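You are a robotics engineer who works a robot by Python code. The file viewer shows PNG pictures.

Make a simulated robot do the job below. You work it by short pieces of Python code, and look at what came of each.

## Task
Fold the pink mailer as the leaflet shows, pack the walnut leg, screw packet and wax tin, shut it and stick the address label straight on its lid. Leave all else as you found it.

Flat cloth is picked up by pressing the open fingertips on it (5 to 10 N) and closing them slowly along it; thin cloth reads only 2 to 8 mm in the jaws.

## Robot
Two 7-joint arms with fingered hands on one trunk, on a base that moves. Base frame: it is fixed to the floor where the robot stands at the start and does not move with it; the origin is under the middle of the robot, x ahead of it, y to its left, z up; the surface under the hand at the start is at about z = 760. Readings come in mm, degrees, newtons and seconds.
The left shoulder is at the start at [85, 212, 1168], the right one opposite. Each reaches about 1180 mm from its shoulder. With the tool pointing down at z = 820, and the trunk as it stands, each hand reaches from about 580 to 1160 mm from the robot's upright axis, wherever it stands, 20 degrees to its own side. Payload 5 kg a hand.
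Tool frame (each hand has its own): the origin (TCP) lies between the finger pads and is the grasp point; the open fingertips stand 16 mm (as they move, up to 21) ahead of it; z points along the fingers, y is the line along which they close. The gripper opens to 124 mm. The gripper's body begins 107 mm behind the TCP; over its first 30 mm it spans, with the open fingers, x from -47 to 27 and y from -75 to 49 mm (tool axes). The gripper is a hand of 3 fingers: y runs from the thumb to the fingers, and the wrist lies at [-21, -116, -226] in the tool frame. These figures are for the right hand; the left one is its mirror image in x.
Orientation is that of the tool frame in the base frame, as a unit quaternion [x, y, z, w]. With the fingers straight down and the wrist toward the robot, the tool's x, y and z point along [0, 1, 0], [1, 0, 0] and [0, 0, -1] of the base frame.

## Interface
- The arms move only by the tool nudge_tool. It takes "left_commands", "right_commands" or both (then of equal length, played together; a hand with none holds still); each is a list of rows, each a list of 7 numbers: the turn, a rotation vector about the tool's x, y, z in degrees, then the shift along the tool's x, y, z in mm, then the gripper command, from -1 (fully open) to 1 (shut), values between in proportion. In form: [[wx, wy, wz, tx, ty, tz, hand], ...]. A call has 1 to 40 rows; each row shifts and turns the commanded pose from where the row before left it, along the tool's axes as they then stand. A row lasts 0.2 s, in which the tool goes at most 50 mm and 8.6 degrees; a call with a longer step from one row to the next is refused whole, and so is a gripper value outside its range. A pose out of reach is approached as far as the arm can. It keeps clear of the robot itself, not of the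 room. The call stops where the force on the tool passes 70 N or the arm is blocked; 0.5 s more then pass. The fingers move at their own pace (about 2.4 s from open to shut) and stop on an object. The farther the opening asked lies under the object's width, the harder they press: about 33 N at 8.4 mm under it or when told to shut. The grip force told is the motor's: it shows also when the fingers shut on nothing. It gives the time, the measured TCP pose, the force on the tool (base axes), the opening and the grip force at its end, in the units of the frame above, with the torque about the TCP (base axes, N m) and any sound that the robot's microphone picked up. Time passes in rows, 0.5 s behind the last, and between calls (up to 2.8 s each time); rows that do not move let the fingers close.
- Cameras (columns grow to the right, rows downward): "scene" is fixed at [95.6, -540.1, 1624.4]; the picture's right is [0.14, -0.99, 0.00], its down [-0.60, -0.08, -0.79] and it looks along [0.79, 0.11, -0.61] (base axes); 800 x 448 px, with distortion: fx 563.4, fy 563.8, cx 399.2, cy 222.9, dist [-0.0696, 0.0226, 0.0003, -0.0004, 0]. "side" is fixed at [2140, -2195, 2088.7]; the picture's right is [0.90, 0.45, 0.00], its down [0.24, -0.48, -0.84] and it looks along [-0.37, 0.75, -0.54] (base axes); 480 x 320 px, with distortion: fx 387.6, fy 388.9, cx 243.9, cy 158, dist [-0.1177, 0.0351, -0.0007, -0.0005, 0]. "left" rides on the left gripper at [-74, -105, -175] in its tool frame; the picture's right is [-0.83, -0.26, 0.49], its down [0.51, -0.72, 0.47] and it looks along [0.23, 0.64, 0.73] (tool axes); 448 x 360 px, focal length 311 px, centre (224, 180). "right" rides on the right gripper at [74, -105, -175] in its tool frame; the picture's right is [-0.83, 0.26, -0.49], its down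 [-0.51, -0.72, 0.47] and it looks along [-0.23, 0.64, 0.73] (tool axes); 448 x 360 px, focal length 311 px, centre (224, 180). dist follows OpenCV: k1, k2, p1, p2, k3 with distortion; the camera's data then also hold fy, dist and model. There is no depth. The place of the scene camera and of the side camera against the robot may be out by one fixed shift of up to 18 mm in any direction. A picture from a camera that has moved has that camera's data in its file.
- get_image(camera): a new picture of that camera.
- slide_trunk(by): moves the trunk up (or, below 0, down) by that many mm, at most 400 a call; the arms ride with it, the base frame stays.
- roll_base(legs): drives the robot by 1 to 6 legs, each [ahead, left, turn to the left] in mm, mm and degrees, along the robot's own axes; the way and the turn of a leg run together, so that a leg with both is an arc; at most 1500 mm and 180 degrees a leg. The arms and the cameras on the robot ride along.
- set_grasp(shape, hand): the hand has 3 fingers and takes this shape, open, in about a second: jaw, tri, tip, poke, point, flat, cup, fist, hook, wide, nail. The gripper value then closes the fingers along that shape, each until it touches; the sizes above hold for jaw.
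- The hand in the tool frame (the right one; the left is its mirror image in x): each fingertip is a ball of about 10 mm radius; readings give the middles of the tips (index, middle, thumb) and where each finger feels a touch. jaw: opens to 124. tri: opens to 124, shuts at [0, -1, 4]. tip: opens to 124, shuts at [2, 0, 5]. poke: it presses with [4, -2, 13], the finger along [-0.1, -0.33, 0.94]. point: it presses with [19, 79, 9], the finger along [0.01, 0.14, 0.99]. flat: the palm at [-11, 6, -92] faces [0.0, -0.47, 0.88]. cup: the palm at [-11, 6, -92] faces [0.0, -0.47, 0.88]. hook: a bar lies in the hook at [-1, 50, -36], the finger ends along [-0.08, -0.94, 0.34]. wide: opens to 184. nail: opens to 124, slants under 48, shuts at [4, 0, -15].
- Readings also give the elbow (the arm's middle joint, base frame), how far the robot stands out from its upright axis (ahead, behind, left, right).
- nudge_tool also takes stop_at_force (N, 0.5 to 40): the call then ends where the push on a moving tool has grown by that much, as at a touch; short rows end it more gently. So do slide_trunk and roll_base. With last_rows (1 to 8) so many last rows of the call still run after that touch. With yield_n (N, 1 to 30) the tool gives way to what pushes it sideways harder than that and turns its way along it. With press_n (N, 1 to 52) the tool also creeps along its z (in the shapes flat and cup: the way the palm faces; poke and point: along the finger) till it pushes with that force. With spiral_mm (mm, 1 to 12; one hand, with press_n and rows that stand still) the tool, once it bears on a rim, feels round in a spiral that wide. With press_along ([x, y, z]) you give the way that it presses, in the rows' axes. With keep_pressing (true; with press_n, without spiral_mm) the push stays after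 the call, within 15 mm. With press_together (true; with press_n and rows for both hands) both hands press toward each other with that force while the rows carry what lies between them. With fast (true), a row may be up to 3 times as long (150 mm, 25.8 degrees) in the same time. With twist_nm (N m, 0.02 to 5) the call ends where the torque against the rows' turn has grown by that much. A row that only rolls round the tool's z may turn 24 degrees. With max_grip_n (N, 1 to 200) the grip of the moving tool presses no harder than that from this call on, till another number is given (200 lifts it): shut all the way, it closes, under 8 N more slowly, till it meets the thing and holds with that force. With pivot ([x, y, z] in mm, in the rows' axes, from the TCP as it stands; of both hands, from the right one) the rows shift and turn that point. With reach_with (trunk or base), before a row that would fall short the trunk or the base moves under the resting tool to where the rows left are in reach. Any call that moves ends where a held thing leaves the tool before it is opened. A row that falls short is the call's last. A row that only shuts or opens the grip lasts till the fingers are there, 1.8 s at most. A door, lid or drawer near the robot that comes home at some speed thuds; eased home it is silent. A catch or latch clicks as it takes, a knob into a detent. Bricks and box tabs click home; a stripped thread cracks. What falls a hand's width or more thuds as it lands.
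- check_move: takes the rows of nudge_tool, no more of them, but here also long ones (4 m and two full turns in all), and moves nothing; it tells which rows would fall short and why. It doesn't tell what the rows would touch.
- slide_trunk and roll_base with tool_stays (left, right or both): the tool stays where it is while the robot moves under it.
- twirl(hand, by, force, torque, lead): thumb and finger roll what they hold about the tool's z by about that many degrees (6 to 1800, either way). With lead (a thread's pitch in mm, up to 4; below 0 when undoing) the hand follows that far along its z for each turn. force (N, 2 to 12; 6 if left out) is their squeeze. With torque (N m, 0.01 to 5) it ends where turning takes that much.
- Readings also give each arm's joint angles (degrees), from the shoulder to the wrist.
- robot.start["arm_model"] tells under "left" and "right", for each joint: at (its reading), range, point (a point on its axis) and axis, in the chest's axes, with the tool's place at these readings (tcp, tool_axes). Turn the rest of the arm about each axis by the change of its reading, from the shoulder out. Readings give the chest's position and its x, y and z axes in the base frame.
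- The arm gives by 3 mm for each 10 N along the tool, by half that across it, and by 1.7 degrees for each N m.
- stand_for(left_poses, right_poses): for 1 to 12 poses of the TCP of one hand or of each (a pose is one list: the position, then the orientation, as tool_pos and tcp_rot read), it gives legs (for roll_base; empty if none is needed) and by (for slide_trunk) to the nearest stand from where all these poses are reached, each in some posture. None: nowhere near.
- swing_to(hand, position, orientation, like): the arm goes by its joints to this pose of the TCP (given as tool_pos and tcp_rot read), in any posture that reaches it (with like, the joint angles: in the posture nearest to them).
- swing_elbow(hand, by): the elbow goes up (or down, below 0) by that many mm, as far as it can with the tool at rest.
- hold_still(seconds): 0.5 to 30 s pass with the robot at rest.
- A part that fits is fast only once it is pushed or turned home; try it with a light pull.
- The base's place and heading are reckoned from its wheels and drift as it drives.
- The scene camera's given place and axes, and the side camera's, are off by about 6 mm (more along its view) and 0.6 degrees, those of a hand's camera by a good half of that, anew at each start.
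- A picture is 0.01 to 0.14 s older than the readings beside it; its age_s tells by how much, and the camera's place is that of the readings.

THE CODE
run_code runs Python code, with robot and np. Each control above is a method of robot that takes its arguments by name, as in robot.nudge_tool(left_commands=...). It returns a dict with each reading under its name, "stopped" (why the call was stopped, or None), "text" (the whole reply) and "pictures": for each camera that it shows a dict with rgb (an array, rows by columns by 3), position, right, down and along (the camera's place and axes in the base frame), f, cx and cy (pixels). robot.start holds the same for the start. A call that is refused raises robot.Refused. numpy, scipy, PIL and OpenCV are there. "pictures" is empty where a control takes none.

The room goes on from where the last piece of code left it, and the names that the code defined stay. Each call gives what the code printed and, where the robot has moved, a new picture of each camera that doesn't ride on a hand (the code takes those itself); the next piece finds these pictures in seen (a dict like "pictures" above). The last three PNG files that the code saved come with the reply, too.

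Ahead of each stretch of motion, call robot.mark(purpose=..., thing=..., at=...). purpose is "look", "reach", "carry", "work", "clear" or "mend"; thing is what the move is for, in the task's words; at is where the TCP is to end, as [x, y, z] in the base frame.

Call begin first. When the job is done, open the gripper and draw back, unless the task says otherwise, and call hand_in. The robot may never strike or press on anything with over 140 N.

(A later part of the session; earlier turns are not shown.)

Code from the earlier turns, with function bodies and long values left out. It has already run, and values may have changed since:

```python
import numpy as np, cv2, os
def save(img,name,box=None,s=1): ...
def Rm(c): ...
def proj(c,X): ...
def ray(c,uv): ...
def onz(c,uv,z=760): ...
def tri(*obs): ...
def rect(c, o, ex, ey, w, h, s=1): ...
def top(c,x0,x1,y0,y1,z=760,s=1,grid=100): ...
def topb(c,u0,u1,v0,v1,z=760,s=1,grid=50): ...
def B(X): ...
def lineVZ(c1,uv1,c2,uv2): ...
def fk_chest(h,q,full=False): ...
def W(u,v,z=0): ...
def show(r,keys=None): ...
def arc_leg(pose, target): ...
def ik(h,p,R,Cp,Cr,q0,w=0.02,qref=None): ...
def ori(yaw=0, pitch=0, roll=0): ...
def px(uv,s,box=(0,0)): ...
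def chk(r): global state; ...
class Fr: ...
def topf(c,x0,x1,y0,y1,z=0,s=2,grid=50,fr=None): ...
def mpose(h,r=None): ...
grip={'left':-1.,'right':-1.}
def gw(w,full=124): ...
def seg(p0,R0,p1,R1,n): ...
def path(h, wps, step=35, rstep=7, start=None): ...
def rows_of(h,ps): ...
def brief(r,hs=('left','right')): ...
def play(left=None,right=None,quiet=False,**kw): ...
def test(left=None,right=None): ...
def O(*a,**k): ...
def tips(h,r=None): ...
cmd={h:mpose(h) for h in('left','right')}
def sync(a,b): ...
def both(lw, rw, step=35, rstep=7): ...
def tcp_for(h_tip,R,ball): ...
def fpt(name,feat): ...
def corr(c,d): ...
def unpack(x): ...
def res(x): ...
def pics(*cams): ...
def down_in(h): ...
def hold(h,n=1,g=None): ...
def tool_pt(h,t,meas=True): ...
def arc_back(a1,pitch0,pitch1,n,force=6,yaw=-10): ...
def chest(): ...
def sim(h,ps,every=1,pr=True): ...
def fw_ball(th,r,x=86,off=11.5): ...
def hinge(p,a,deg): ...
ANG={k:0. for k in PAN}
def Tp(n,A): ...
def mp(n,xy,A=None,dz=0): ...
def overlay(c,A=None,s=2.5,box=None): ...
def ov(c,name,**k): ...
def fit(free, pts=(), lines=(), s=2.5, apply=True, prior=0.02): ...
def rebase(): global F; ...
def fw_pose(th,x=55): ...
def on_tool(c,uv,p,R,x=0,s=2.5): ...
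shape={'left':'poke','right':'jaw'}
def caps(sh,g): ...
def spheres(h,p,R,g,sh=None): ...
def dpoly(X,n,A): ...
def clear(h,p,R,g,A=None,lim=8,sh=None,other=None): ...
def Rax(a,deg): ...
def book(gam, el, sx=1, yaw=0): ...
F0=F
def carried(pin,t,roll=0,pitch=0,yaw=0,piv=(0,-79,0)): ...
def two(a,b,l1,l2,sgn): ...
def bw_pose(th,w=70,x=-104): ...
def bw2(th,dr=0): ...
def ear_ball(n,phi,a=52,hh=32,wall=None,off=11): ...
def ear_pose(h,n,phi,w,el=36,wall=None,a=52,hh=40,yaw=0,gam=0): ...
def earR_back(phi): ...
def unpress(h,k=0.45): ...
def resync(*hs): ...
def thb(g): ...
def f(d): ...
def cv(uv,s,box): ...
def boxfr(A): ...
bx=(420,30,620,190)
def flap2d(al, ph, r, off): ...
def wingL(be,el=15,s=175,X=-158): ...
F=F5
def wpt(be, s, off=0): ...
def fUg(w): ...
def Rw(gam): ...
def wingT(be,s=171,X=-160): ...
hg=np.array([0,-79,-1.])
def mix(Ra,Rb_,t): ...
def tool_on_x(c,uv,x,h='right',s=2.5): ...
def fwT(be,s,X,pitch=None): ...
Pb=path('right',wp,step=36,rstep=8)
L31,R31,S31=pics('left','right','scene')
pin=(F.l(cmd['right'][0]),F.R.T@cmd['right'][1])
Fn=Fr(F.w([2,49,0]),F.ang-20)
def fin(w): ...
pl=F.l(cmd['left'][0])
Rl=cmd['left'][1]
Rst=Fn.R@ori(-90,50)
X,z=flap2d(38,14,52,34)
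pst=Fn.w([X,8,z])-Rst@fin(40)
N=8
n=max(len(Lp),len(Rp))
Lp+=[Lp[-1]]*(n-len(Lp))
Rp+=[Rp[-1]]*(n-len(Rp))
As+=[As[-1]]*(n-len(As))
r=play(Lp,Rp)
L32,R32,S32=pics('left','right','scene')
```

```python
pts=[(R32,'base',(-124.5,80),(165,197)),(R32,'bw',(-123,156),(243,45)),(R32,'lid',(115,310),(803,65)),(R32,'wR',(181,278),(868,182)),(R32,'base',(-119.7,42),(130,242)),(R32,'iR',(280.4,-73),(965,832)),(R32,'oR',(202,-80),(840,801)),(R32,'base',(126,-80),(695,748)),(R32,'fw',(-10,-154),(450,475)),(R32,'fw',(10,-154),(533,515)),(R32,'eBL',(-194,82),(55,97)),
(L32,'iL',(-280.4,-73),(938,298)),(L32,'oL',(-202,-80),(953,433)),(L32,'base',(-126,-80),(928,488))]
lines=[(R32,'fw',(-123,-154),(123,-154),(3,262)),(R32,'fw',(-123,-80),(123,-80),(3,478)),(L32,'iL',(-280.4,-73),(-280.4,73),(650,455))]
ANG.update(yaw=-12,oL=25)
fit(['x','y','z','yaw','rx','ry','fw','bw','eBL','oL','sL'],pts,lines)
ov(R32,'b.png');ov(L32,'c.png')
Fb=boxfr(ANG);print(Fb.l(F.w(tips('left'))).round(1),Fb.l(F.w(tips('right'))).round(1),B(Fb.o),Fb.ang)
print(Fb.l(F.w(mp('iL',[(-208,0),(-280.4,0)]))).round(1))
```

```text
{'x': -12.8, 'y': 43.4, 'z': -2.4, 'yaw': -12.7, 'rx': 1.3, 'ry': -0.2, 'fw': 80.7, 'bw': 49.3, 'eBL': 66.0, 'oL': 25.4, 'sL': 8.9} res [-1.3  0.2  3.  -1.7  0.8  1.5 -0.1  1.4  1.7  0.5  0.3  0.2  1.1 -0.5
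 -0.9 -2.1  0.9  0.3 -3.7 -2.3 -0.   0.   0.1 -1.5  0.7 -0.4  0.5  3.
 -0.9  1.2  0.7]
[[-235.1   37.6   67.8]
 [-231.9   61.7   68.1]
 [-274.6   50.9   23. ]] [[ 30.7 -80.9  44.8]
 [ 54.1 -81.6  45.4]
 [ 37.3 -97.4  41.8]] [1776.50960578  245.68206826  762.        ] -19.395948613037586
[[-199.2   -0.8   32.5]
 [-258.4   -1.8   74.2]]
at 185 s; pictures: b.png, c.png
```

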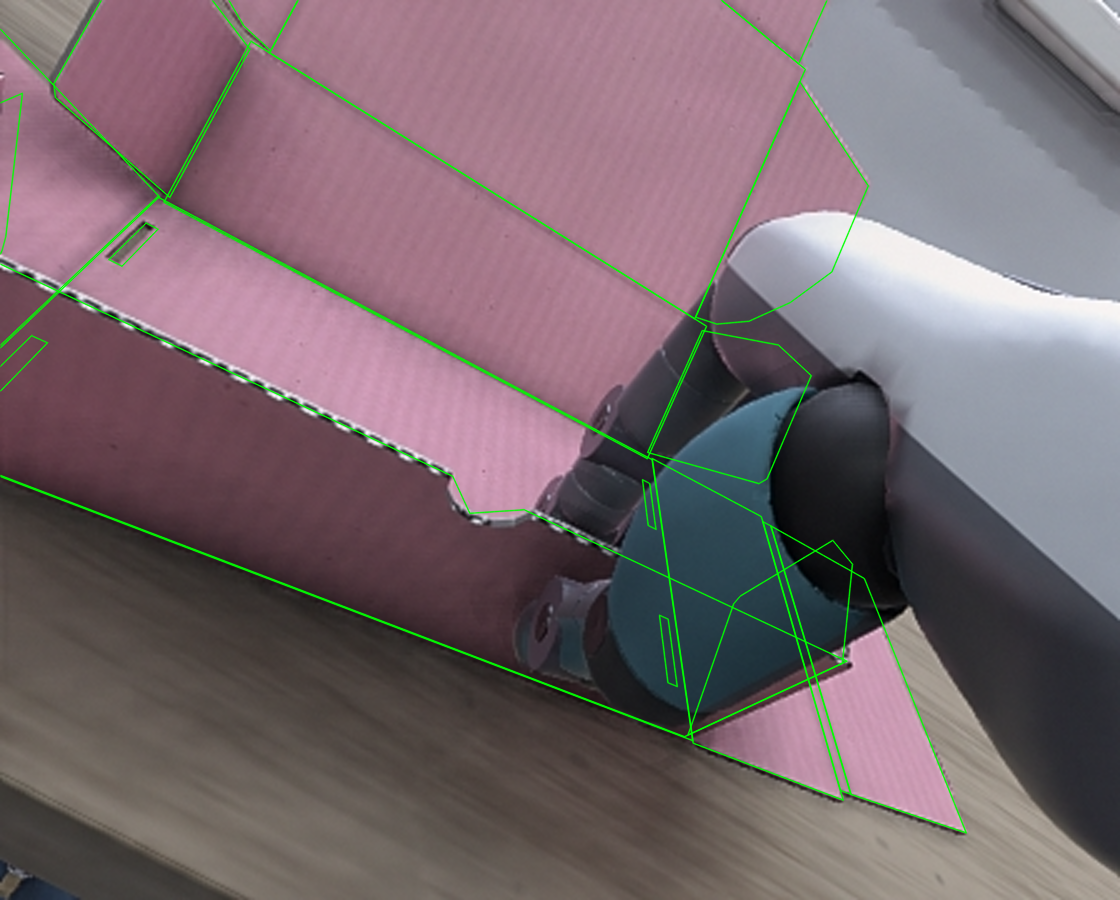

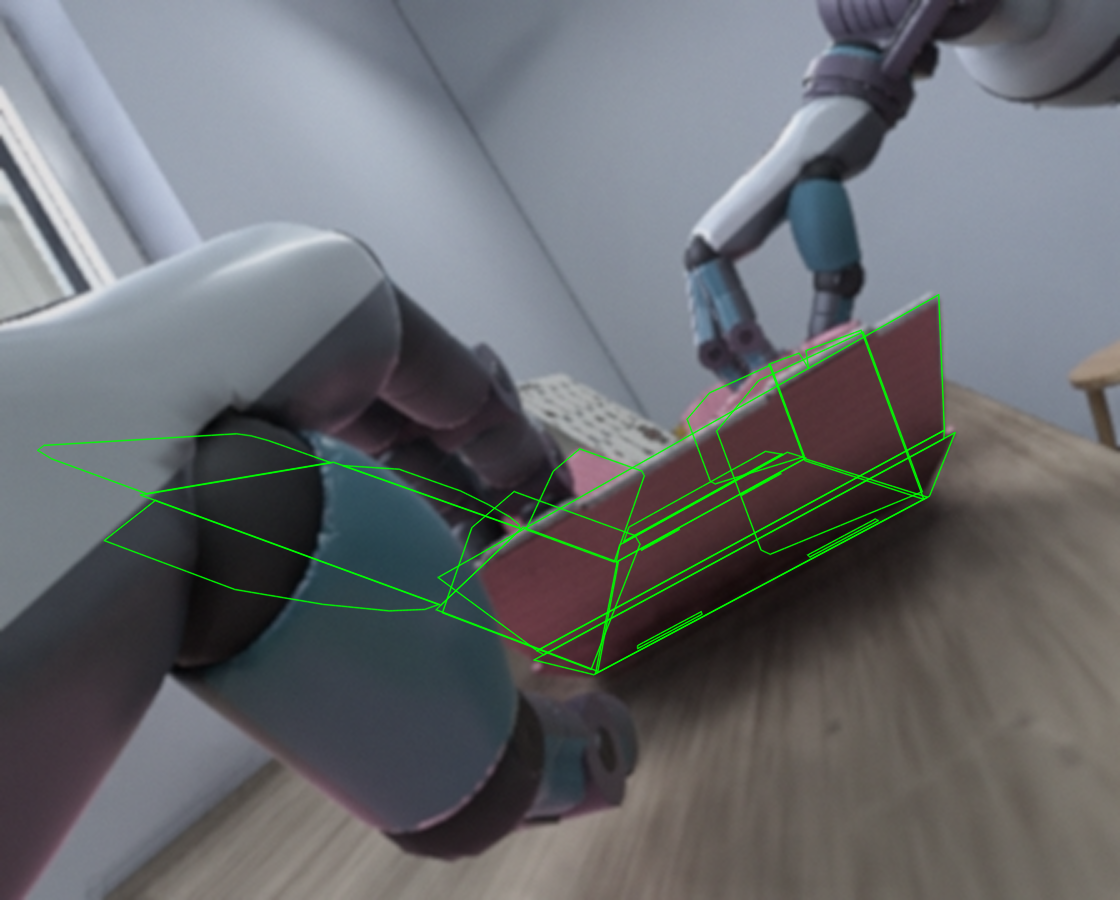

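```python
ANG.update(z=0,rx=0,ry=0)
fit(['x','y','yaw','fw','bw','eBL','oL','sL'],pts,lines);rebase();print(F.o,F.ang)
def lf(X,z,w,pt,Y=5,yw=-90):
    R=O(yw,pt);return (tcp_for(fin(w),R,(X,Y,z)),R,gw(w))
def flapA(al,ph):
    s_=min(ph,90);return dict(oL=al,sL=s_,iL=ph-s_)
def flap2(al,ph,r,off):
    a=np.radians(al);b=np.radians(al+min(ph,90));c=np.radians(al+ph);d=lambda t:np.array([-np.cos(t),np.sin(t)])
    return np.array([-126,-1.])+76*d(a)+6*d(b)+r*d(c)+off*np.array([-np.sin(c),-np.cos(c)])
Lp=[lf(-256,80,40,50,40,-96),lf(-278,90,40,50,26,-93),lf(-277,72,40,48,12),lf(-260,64,40,47,5)]
As=[dict(ANG,**flapA(a,10)) for a in(27,33,35,35)]
for al,ph,w,pt in[(36,13,40,47),(46,18,48,47),(57,22,56,47),(68,24,64,47),(78,25,72,47),(87,26,76,46),(90,33,76,45),(90,42,76,45),(90,50,76,45)]:
    X,z=flap2(al,ph,52,11);Lp.append(lf(X,z,w,pt));As.append(dict(ANG,**flapA(al,ph)))
p0,R0=F.l(cmd['right'][0]),F.R.T@cmd['right'][1];print(p0,F.l(mpose('right')[0]),tips('right').mean(0))
be0=ANG['fw'];Rp=[]
for t in(1/3,2/3,1):
    Rp.append((F.w(hg+Rax((1,0,0),-(88-be0)*t)@(p0-hg)+[0,0,-4.5*min(1,t*1.5)]),F.R@Rax((1,0,0),-12*t)@R0,1))
for a,A in zip(Lp,As): print(F.l(a[0]).round(),clear('left',*a,A,lim=10,other=('right',)+Rp[-1]))
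test(Lp,Rp);o=sim('left',Lp,4)
```

```text
{'x': -14.6, 'y': 42.4, 'yaw': -12.8, 'fw': 76.6, 'bw': 50.8, 'eBL': 67.8, 'oL': 21.6, 'sL': 13.2} res [-2.9 -1.1  2.  -3.2  1.2  1.4  0.2  1.6  0.1 -1.5  2.2  0.4  2.9 -0.8
  0.5 -3.   0.9  0.6 -2.9 -1.5  0.3 -0.7 -0.3 -2.9  2.5 -0.9 -0.3 -1.4
 -0.4  3.8  2.3]
[1628.35424562 -748.07133428  762.        ] -19.50159746626396
[ 39.04598548 -87.39222287  45.40262829] [ 39.1036554  -87.81216156  47.3       ] [ 42.4316618  -85.18665036  44.0065793 ]
[-280.   39.   59.] {'index/iL': -9, 'middle/iL': -10}
[-302.   24.   69.] {}
[-301.    9.   52.] {}
[-285.    1.   45.] {}
[-259.    1.   61.] {'index/iL': -2, 'middle/iL': -2}
[-242.    1.   79.] {'index/iL': 1, 'middle/iL': 1}
[-220.    1.   92.] {'index/iL': 1, 'middle/iL': 1}
[-196.    2.  100.] {'index/iL': 1, 'middle/iL': 1}
[-175.    2.  101.] {'index/iL': 0, 'middle/iL': 1}
[-155.    1.  101.] {'index/iL': 0, 'middle/iL': 0}
[-142.    1.   99.] {'index/iL': 0, 'middle/iL': 0}
[-134.    1.   94.] {'index/iL': 0, 'middle/iL': 0}
[-127.    1.   90.] {'index/iL': 0, 'middle/iL': 0}
check(13 rows): every row is in reach
left fingertips at the last pose, as now bent (base frame): [[1530.0, -720.0, 868.0], [1538.0, -698.0, 868.0], [1491.0, -697.0, 826.0]]
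right fingertips at the last pose, as now bent (base frame): [[1636.0, -826.0, 799.0], [1659.0, -834.0, 800.0], [1637.0, -844.0, 799.0]]
0 [114, 60, -124, 100, 29, 46, 37] 0.0 elbow [-813.0, -105.0, 391.0] wrist [-524.0, 86.0, 116.0]
4 [111, 63, -120, 110, 35, 33, 29] 0.0 elbow [-834.0, -124.0, 385.0] wrist [-503.0, 23.0, 130.0]
8 [111, 57, -114, 112, 41, 24, 27] 0.0 elbow [-793.0, -91.0, 379.0] wrist [-419.0, 23.0, 171.0]
12 [108, 51, -110, 110, 44, 18, 25] 0.0 elbow [-755.0, -70.0, 361.0] wrist [-368.0, 23.0, 167.0]
at 185 s; pictures: scene, side
```

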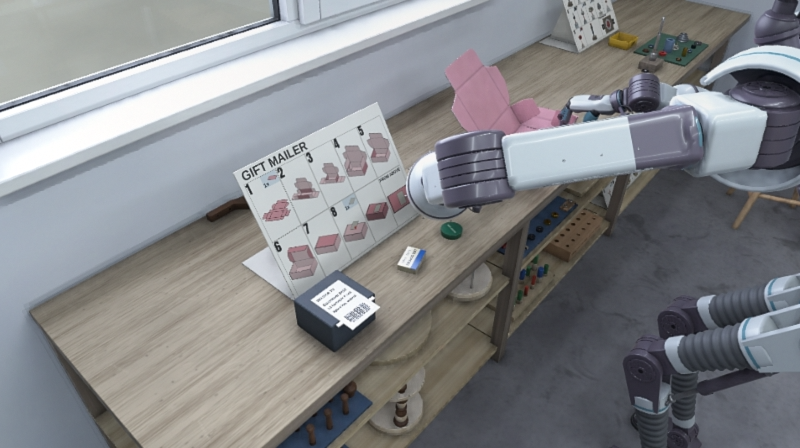

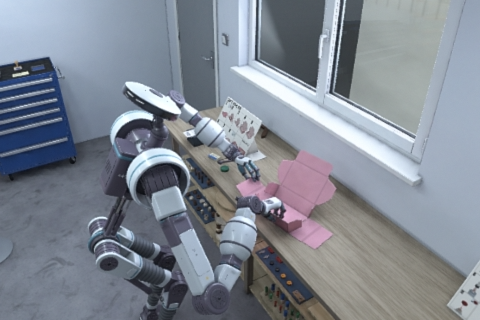

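```python
L1_=[lf(-256,80,40,50,40,-96),lf(-280,92,34,49,26,-93),lf(-286,72,26,47,12),lf(-280,52,24,45,5)]
robot.mark(purpose='reach',thing='pink mailer (outer side of the left flap)',at=L1_[-1][0].tolist())
r=play(L1_,Rp)
print(tips('left').round(1),tips('right').round(1))
L33,R33=pics('left','right')
ANG.update(fw=88,oL=26)
ov(R33,'b.png');ov(L33,'c.png')
```

```text
>> right_touch: [[7.4, 0.1, 5.2], [-16.3, 2.3, 4.0], [-1.0, -1.4, 3.6]]
left pos [-299.7    1.    39.1] cmd [-299.8    1.5   39.3] rot err 0.4 F [ 0.3 -0.8  0.6] w 28.5 gf 7.4 q [113, 65, -124, 109, 31, 35, 31]
right pos [ 40.4 -79.2  47. ] cmd [ 39.  -78.1  41.6] rot err 0.7 F [-1.7 -2.5  9.8] w 0.0 gf 33.2 q [45, 44, -27, 131, 23, -81, 36]
[[-282.1   -6.9   50.6]
 [-279.5   16.9   52.3]
 [-312.5    0.4   23.1]] [[ 33.7 -71.6  42.9]
 [ 57.7 -71.9  43.5]
 [ 40.4 -89.   43. ]]
at 187 s; pictures: scene, side, b.png, c.png
```

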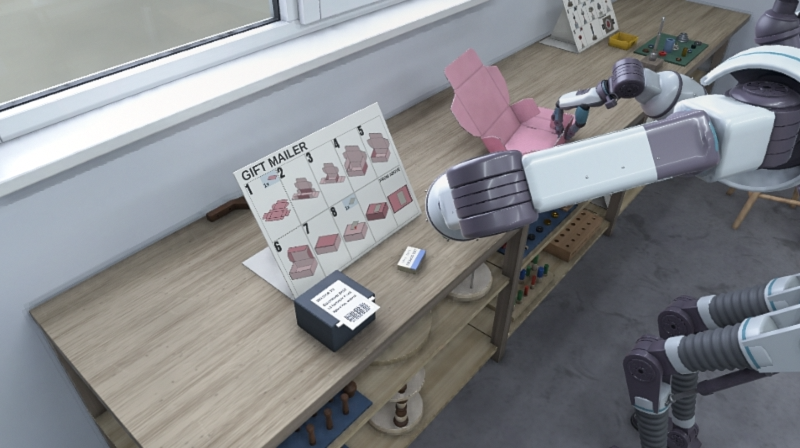

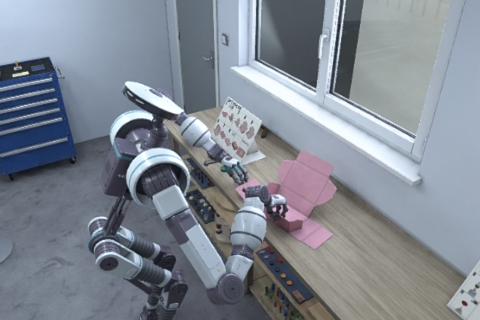

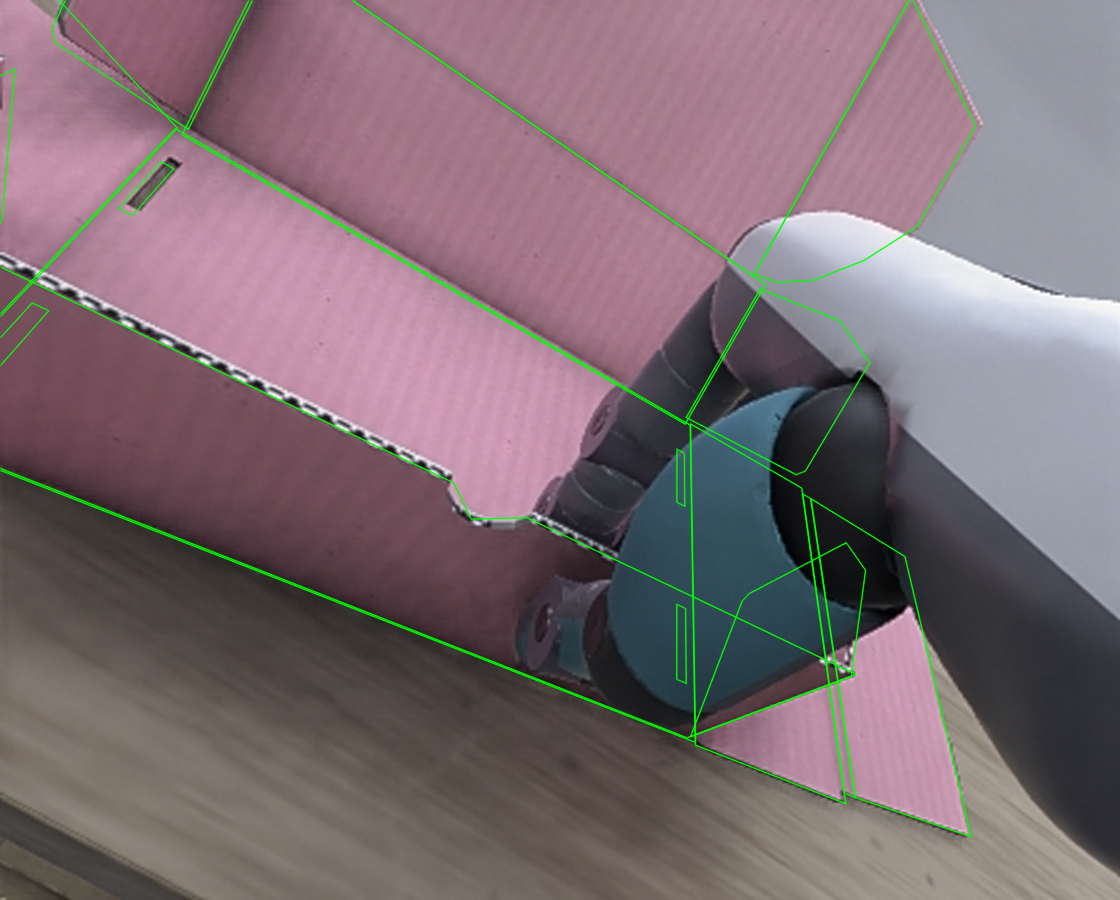

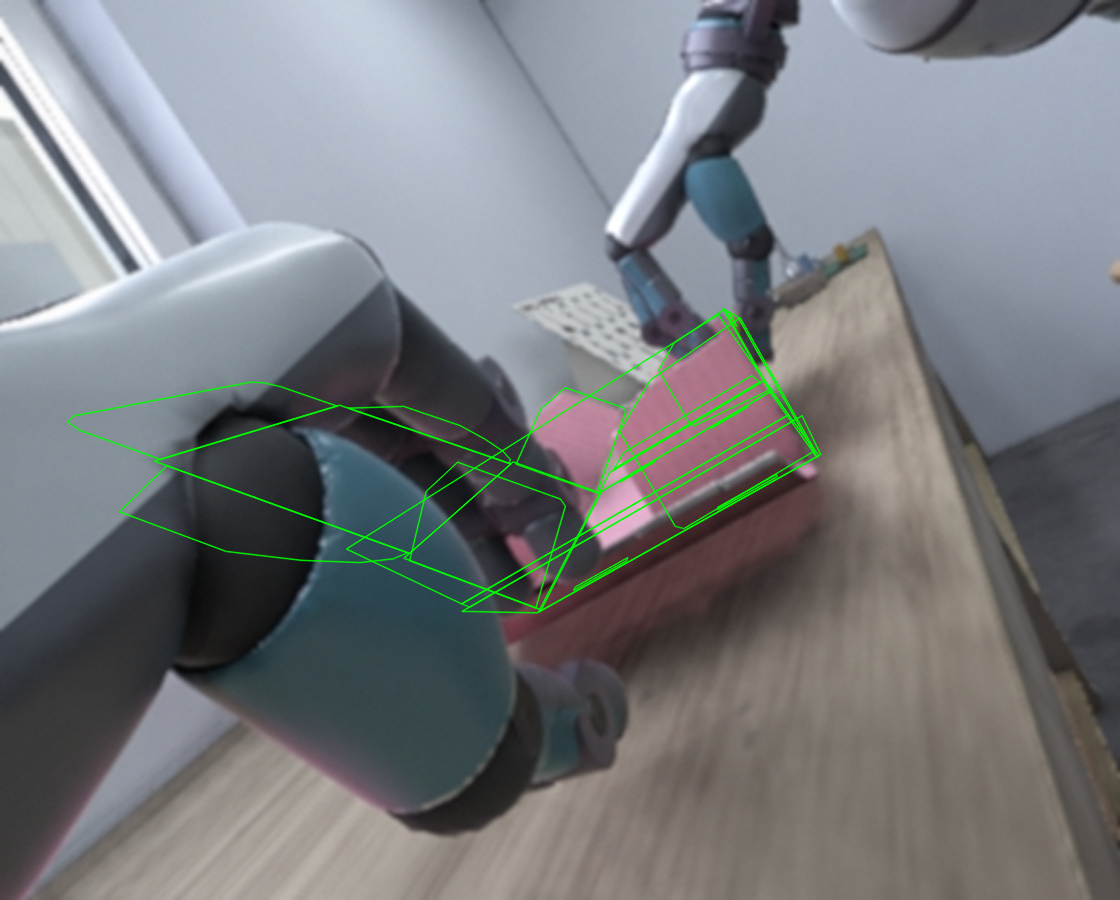

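```python
pts=[(L33,'iL',(-280.4,-73),(775,455)),(L33,'oL',(-202,-80),(818,470)),(L33,'eFL',(-173,-149.5),(650,378)),(L33,'eFL',(-197,-136.4),(612,435))]
lines=[(L33,'iL',(-280.4,-73),(-280.4,73),(640,533))]
ANG.update(oL=12)
fit(['oL','sL','eFL'],pts,lines)
print(mp('iL',[(-280.4,0)]).round(1),mp('eFL',[(-194,-82)]).round(1))
save(L33,'a.png',box=(180,110,350,270),s=6)
```

```text
{'oL': 8.7, 'sL': 13.2, 'eFL': 77.2} res [ 9.4 -4.2  6.6 -0.8 -0.3  0.7  2.7 -1.7  0.3]
[[-273.     0.    41.8]] [[-137.7   -9.7    4.4]]
at 187 s; pictures: a.png
```

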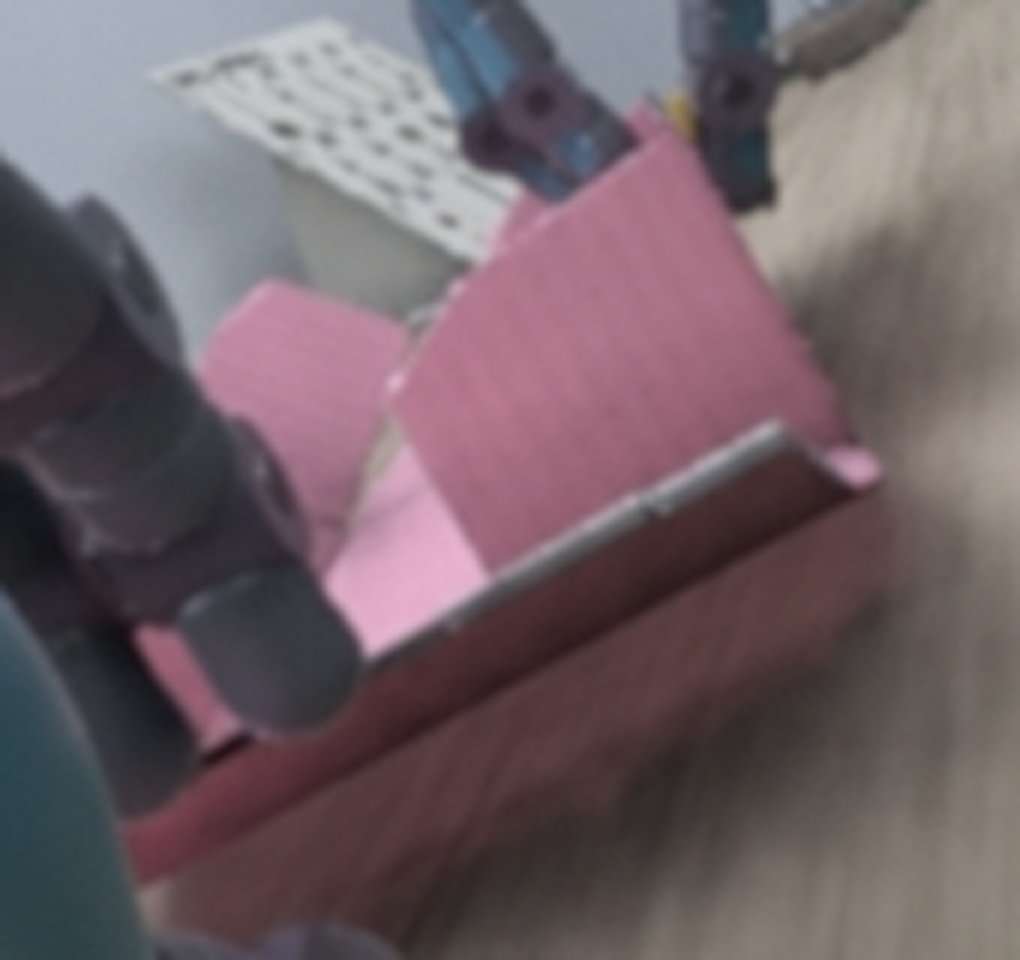

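```python
p88,R88=F.l(cmd['right'][0]),F.R.T@cmd['right'][1]
def fwAt(be,dz=0): 
    return (F.w(hg+Rax((1,0,0),88-be)@(p88+[0,0,4.5]-hg)+[0,0,-4.5+dz]),F.R@Rax((1,0,0),(88-be)*0.9)@R88,1)
L2_=[lf(-292,54,24,45),lf(-299,52,24,45),lf(-297,48,24,44)]
R2_=[fwAt(82,1),fwAt(76,1.5),fwAt(72,2)]
robot.mark(purpose='reach',thing='pink mailer (outer side of the left flap)',at=L2_[-1][0].tolist())
r=play(L2_,R2_)
print(tips('left').round(1),tips('right').round(1))
L34,R34=pics('left','right')
ANG.update(fw=73,oL=26)
ov(R34,'b.png');ov(L34,'c.png')
```

```text
>> right_touch: [[6.9, 0.5, 5.6], [-18.0, 3.5, 4.0], [-0.5, -2.1, 2.8]]
left pos [-316.7    1.3   35.5] cmd [-317.     1.5   35.6] rot err 0.3 F [-0.4  0.5  0.4] w 23.2 gf 0.0 q [114, 67, -125, 108, 29, 35, 33]
right pos [ 38.6 -92.2  45.3] cmd [ 39.  -91.1  42.1] rot err 0.5 F [-1.2 -1.3  7.2] w 0.0 gf 32.9 q [32, 46, -22, 135, 11, -64, 40]
[[-298.    -7.8   46.9]
 [-298.7   17.4   46.2]
 [-330.4    1.3   16.2]] [[  32.   -83.8   43.1]
 [  57.3  -85.1   43.6]
 [  40.1 -100.9   39.4]]
at 188 s; pictures: scene, side, b.png, c.png
```

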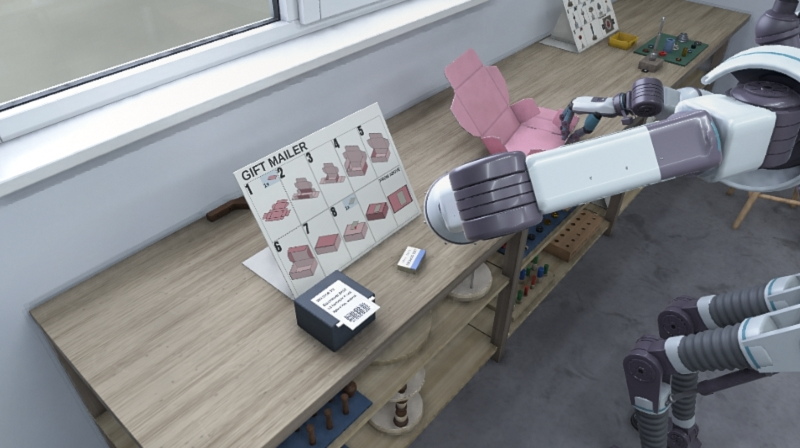

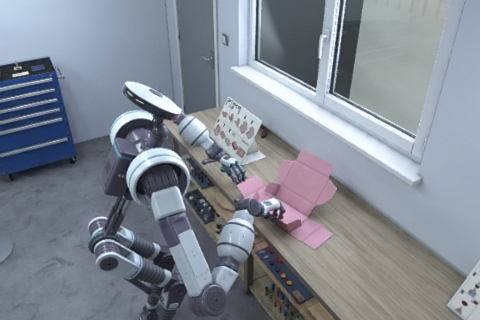

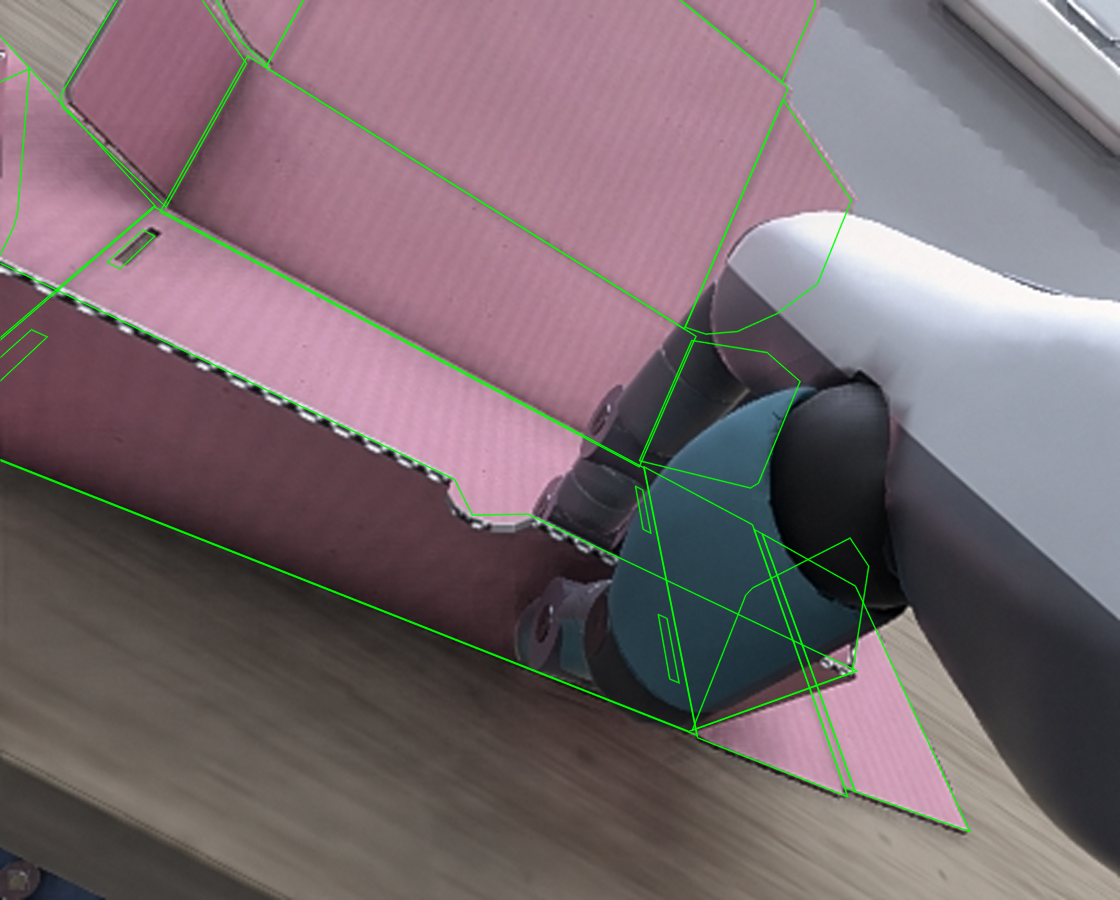

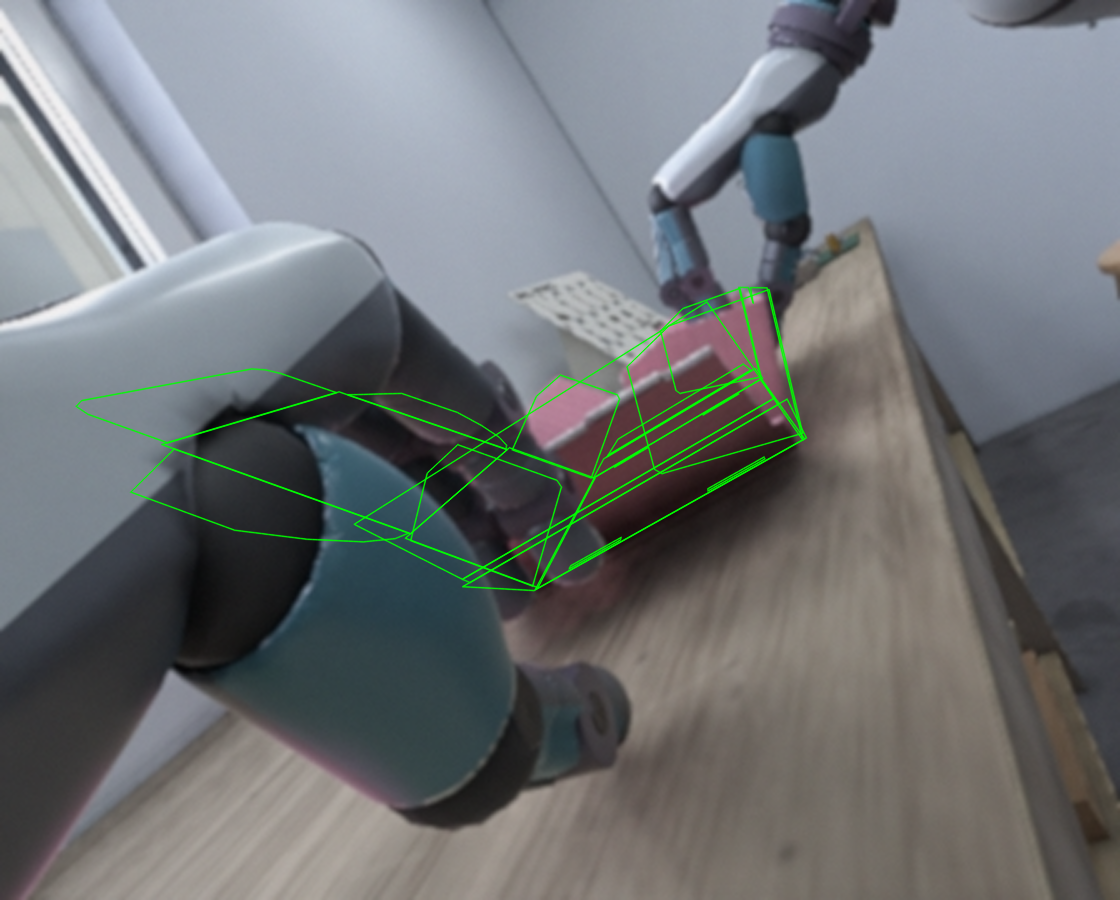

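```python
pts=[(L34,'iL',(-280.4,-73),(712,350)),(L34,'oL',(-202,-80),(782,422))]
lines=[(L34,'iL',(-280.4,-73),(-280.4,73),(545,443))]
ANG.update(oL=18)
fit(['oL','sL'],pts,lines)
print(mp('iL',[(-280.4,0)]).round(1),mp('eFL',[(-194,-82)]).round(1))
Lp=[lf(-278,42,24,40),lf(-260,42,24,40)];As=[dict(ANG)]*2
for al,ph,w,pt in[(26,14,24,42),(36,16,32,44),(46,19,40,46),(57,22,48,47),(68,24,56,47),(78,25,64,47),(86,26,72,46),(90,32,76,45),(90,41,76,45),(90,50,76,45)]:
    X,z=flap2(al,ph,52,11);Lp.append(lf(X,z,w,pt));As.append(dict(ANG,**flapA(al,ph)))
Rp=hold('right',6)+[fwAt(77,1),fwAt(83,0),fwAt(88,-1),fwAt(89,-1)]
for a,A in zip(Lp,As): print(F.l(a[0]).round(),clear('left',*a,A,lim=10,other=('right',)+Rp[-1]))
```

```text
{'oL': 18.5, 'sL': 18.8} res [ 5.5 -6.8  7.2 -0.8  0.4]
[[-259.1    0.    72.3]] [[-137.7  -13.4   22.2]]
[-299.    1.   31.] {'thumb/table': 5}
[-281.    1.   31.] {'index/iL': 0, 'middle/iL': 0, 'thumb/table': 5}
[-266.    1.   49.] {'index/iL': -8, 'middle/iL': -8}
[-255.    2.   67.] {'index/iL': -2, 'middle/iL': -2}
[-238.    1.   83.] {'index/iL': 1, 'middle/iL': 1}
[-217.    1.   95.] {'index/iL': 1, 'middle/iL': 1}
[-194.    1.  103.] {'index/iL': 1, 'middle/iL': 1}
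[-172.    2.  104.] {'index/iL': 0, 'middle/iL': 1}
[-156.    2.  102.] {'index/iL': 0, 'middle/iL': 0}
[-143.    2.   99.] {'index/iL': 0, 'middle/iL': 0}
[-134.    2.   95.] {'index/iL': 0, 'middle/iL': 0}
[-127.    1.   90.] {'index/iL': 0, 'middle/iL': 0}
at 188 s; pictures: none, as the robot has not moved
```

```python
robot.mark(purpose='work',thing='pink mailer (raise the left side wall and start rolling its inner wall)',at=Lp[-1][0].tolist())
r=play(Lp,Rp)
print(tips('left').round(1),tips('right').round(1))
L35,R35,S35,D35=pics('left','right','scene','side')
ANG.update(fw=89,eFL=90,eBL=92,**flapA(90,50))
ov(R35,'b.png');ov(L35,'c.png');save(D35,'a.png',box=(220,140,340,250),s=8)
```

```text
>> left_touch: [-, [10.5, 44.8, 15.3], -]
>> right_touch: [[7.3, 0.0, 4.4], [-17.5, 2.8, 3.6], [-1.2, -2.1, 3.8]]
left pos [-126.7    2.6   88.9] cmd [-126.8    1.5   89.6] rot err 0.2 F [-1.8 -1.1  1.3] w 76.7 gf 0.0 q [108, 51, -110, 110, 43, 19, 26]
right pos [ 40.  -77.3  47.7] cmd [ 39.  -77.3  40.6] rot err 0.7 F [ 0.5 -2.3 12.1] w 0.0 gf 33.3 q [46, 43, -27, 130, 24, -82, 35]
[[ -86.6   -7.8  124. ]
 [ -92.    17.7  118.8]
 [-158.6    2.2   51.3]] [[ 33.3 -69.8  43.4]
 [ 58.7 -71.   44.2]
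 [ 41.4 -87.3  44.3]]
at 191 s; pictures: scene, side, b.png, c.png, a.png
```

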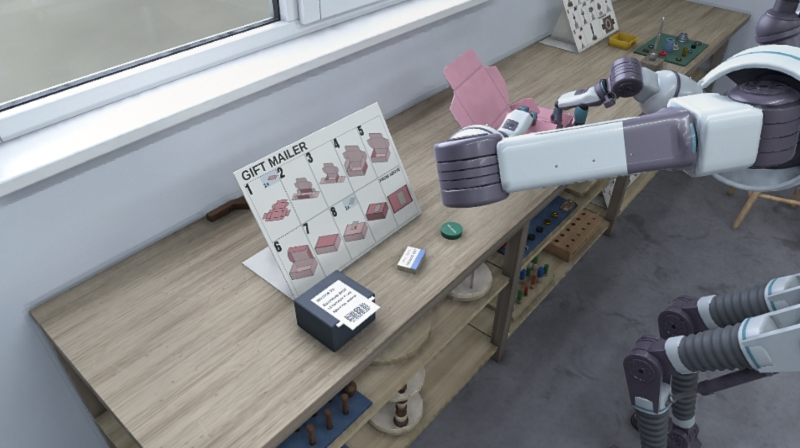

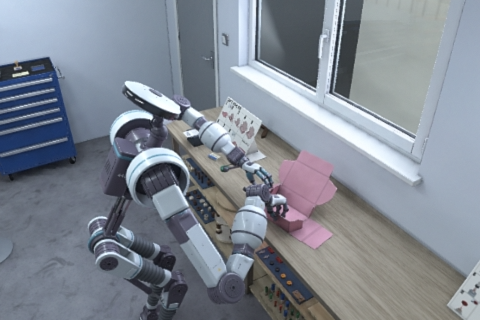

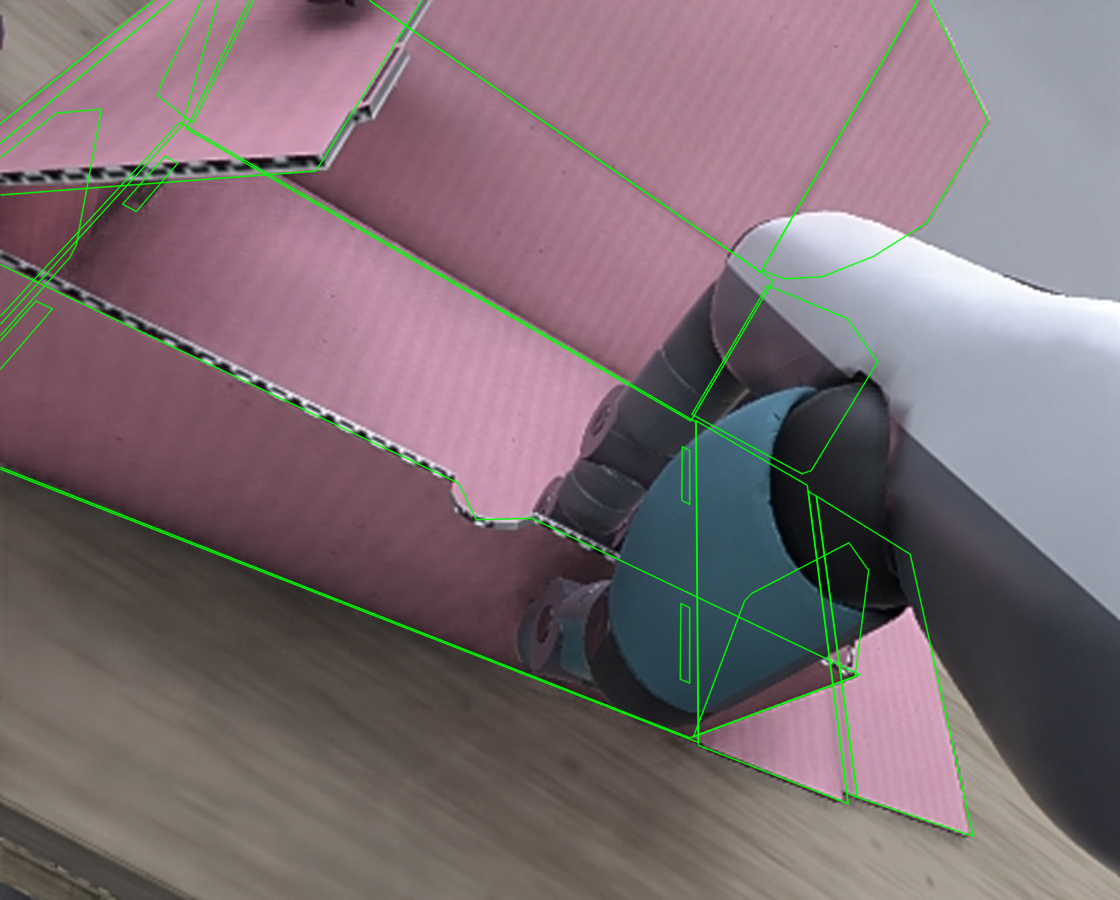

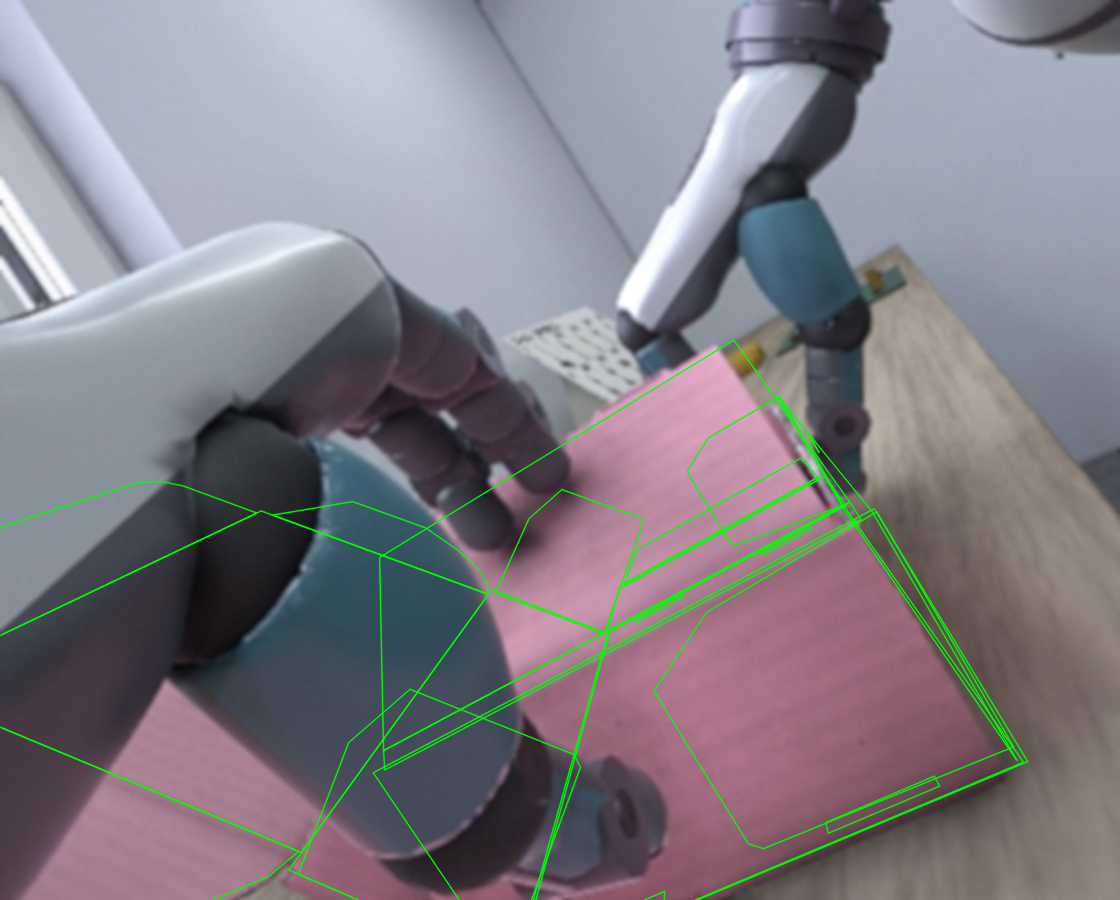

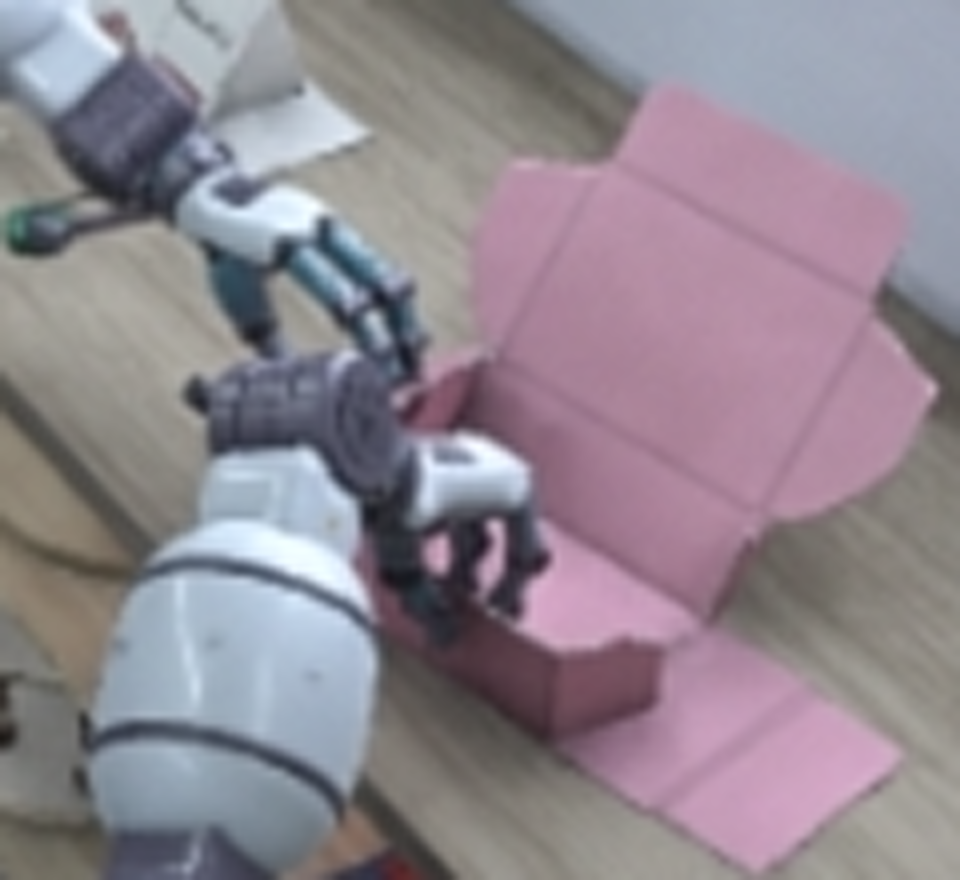

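```python
Lp=[]
for al,ph,w,pt in[(90.5,58,76,43),(90.5,66,76,41)]:
    X,z=flap2(al,ph,55,11);Lp.append(lf(X,z,w,pt));print(X,z,clear('left',*Lp[-1],dict(ANG,**flapA(al,ph)),lim=14))
robot.mark(purpose='work',thing='pink mailer (roll the left inner wall over the front ear)',at=Lp[-1][0].tolist())
r=play(Lp+hold('left',0)+[Lp[-1]]*2)
print(tips('left').round(1),r['left_fingertips'])
L36,R36,S36,D36=pics('left','right','scene','side')
ANG.update(**flapA(90.5,66))
ov(R36,'b.png');ov(L36,'c.png');save(D36,'a.png',box=(220,140,340,250),s=8)
```

```text
-79.0732174883994 116.24856040844492 {'thumb/oL': 13, 'index/iL': 0, 'middle/iL': 0}
-73.78235852280872 109.40846017555342 {'thumb/eFL': 14, 'thumb/oL': 10, 'index/iL': 0, 'middle/iL': 0}
>> left_touch: [-, [11.0, 48.4, 16.2], -]
>> right_touch: [[6.9, -1.3, 5.5], [-18.4, 2.7, 3.6], [-1.5, -2.0, 4.5]]
left pos [-115.2    1.7   81.7] cmd [-114.     1.5   81. ] rot err 0.3 F [-2.1  0.8  1.8] w 77.3 gf 0.0 q [109, 49, -111, 110, 42, 14, 28]
right pos [ 40.  -77.2  47.8] cmd [ 39.  -77.3  40.6] rot err 0.7 F [-0.  -2.7 13. ] w 0.0 gf 32.6 q [46, 43, -27, 130, 24, -82, 35]
[[ -76.    -7.7  108.9]
 [ -74.7   16.3  110.7]
 [-149.8    1.4   46.5]] [[-9.3, 47.5, 5.1], [14.7, 49.6, 4.7], [-0.5, -49.2, 3.9]]
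at 192 s; pictures: scene, side, b.png, c.png, a.png
```

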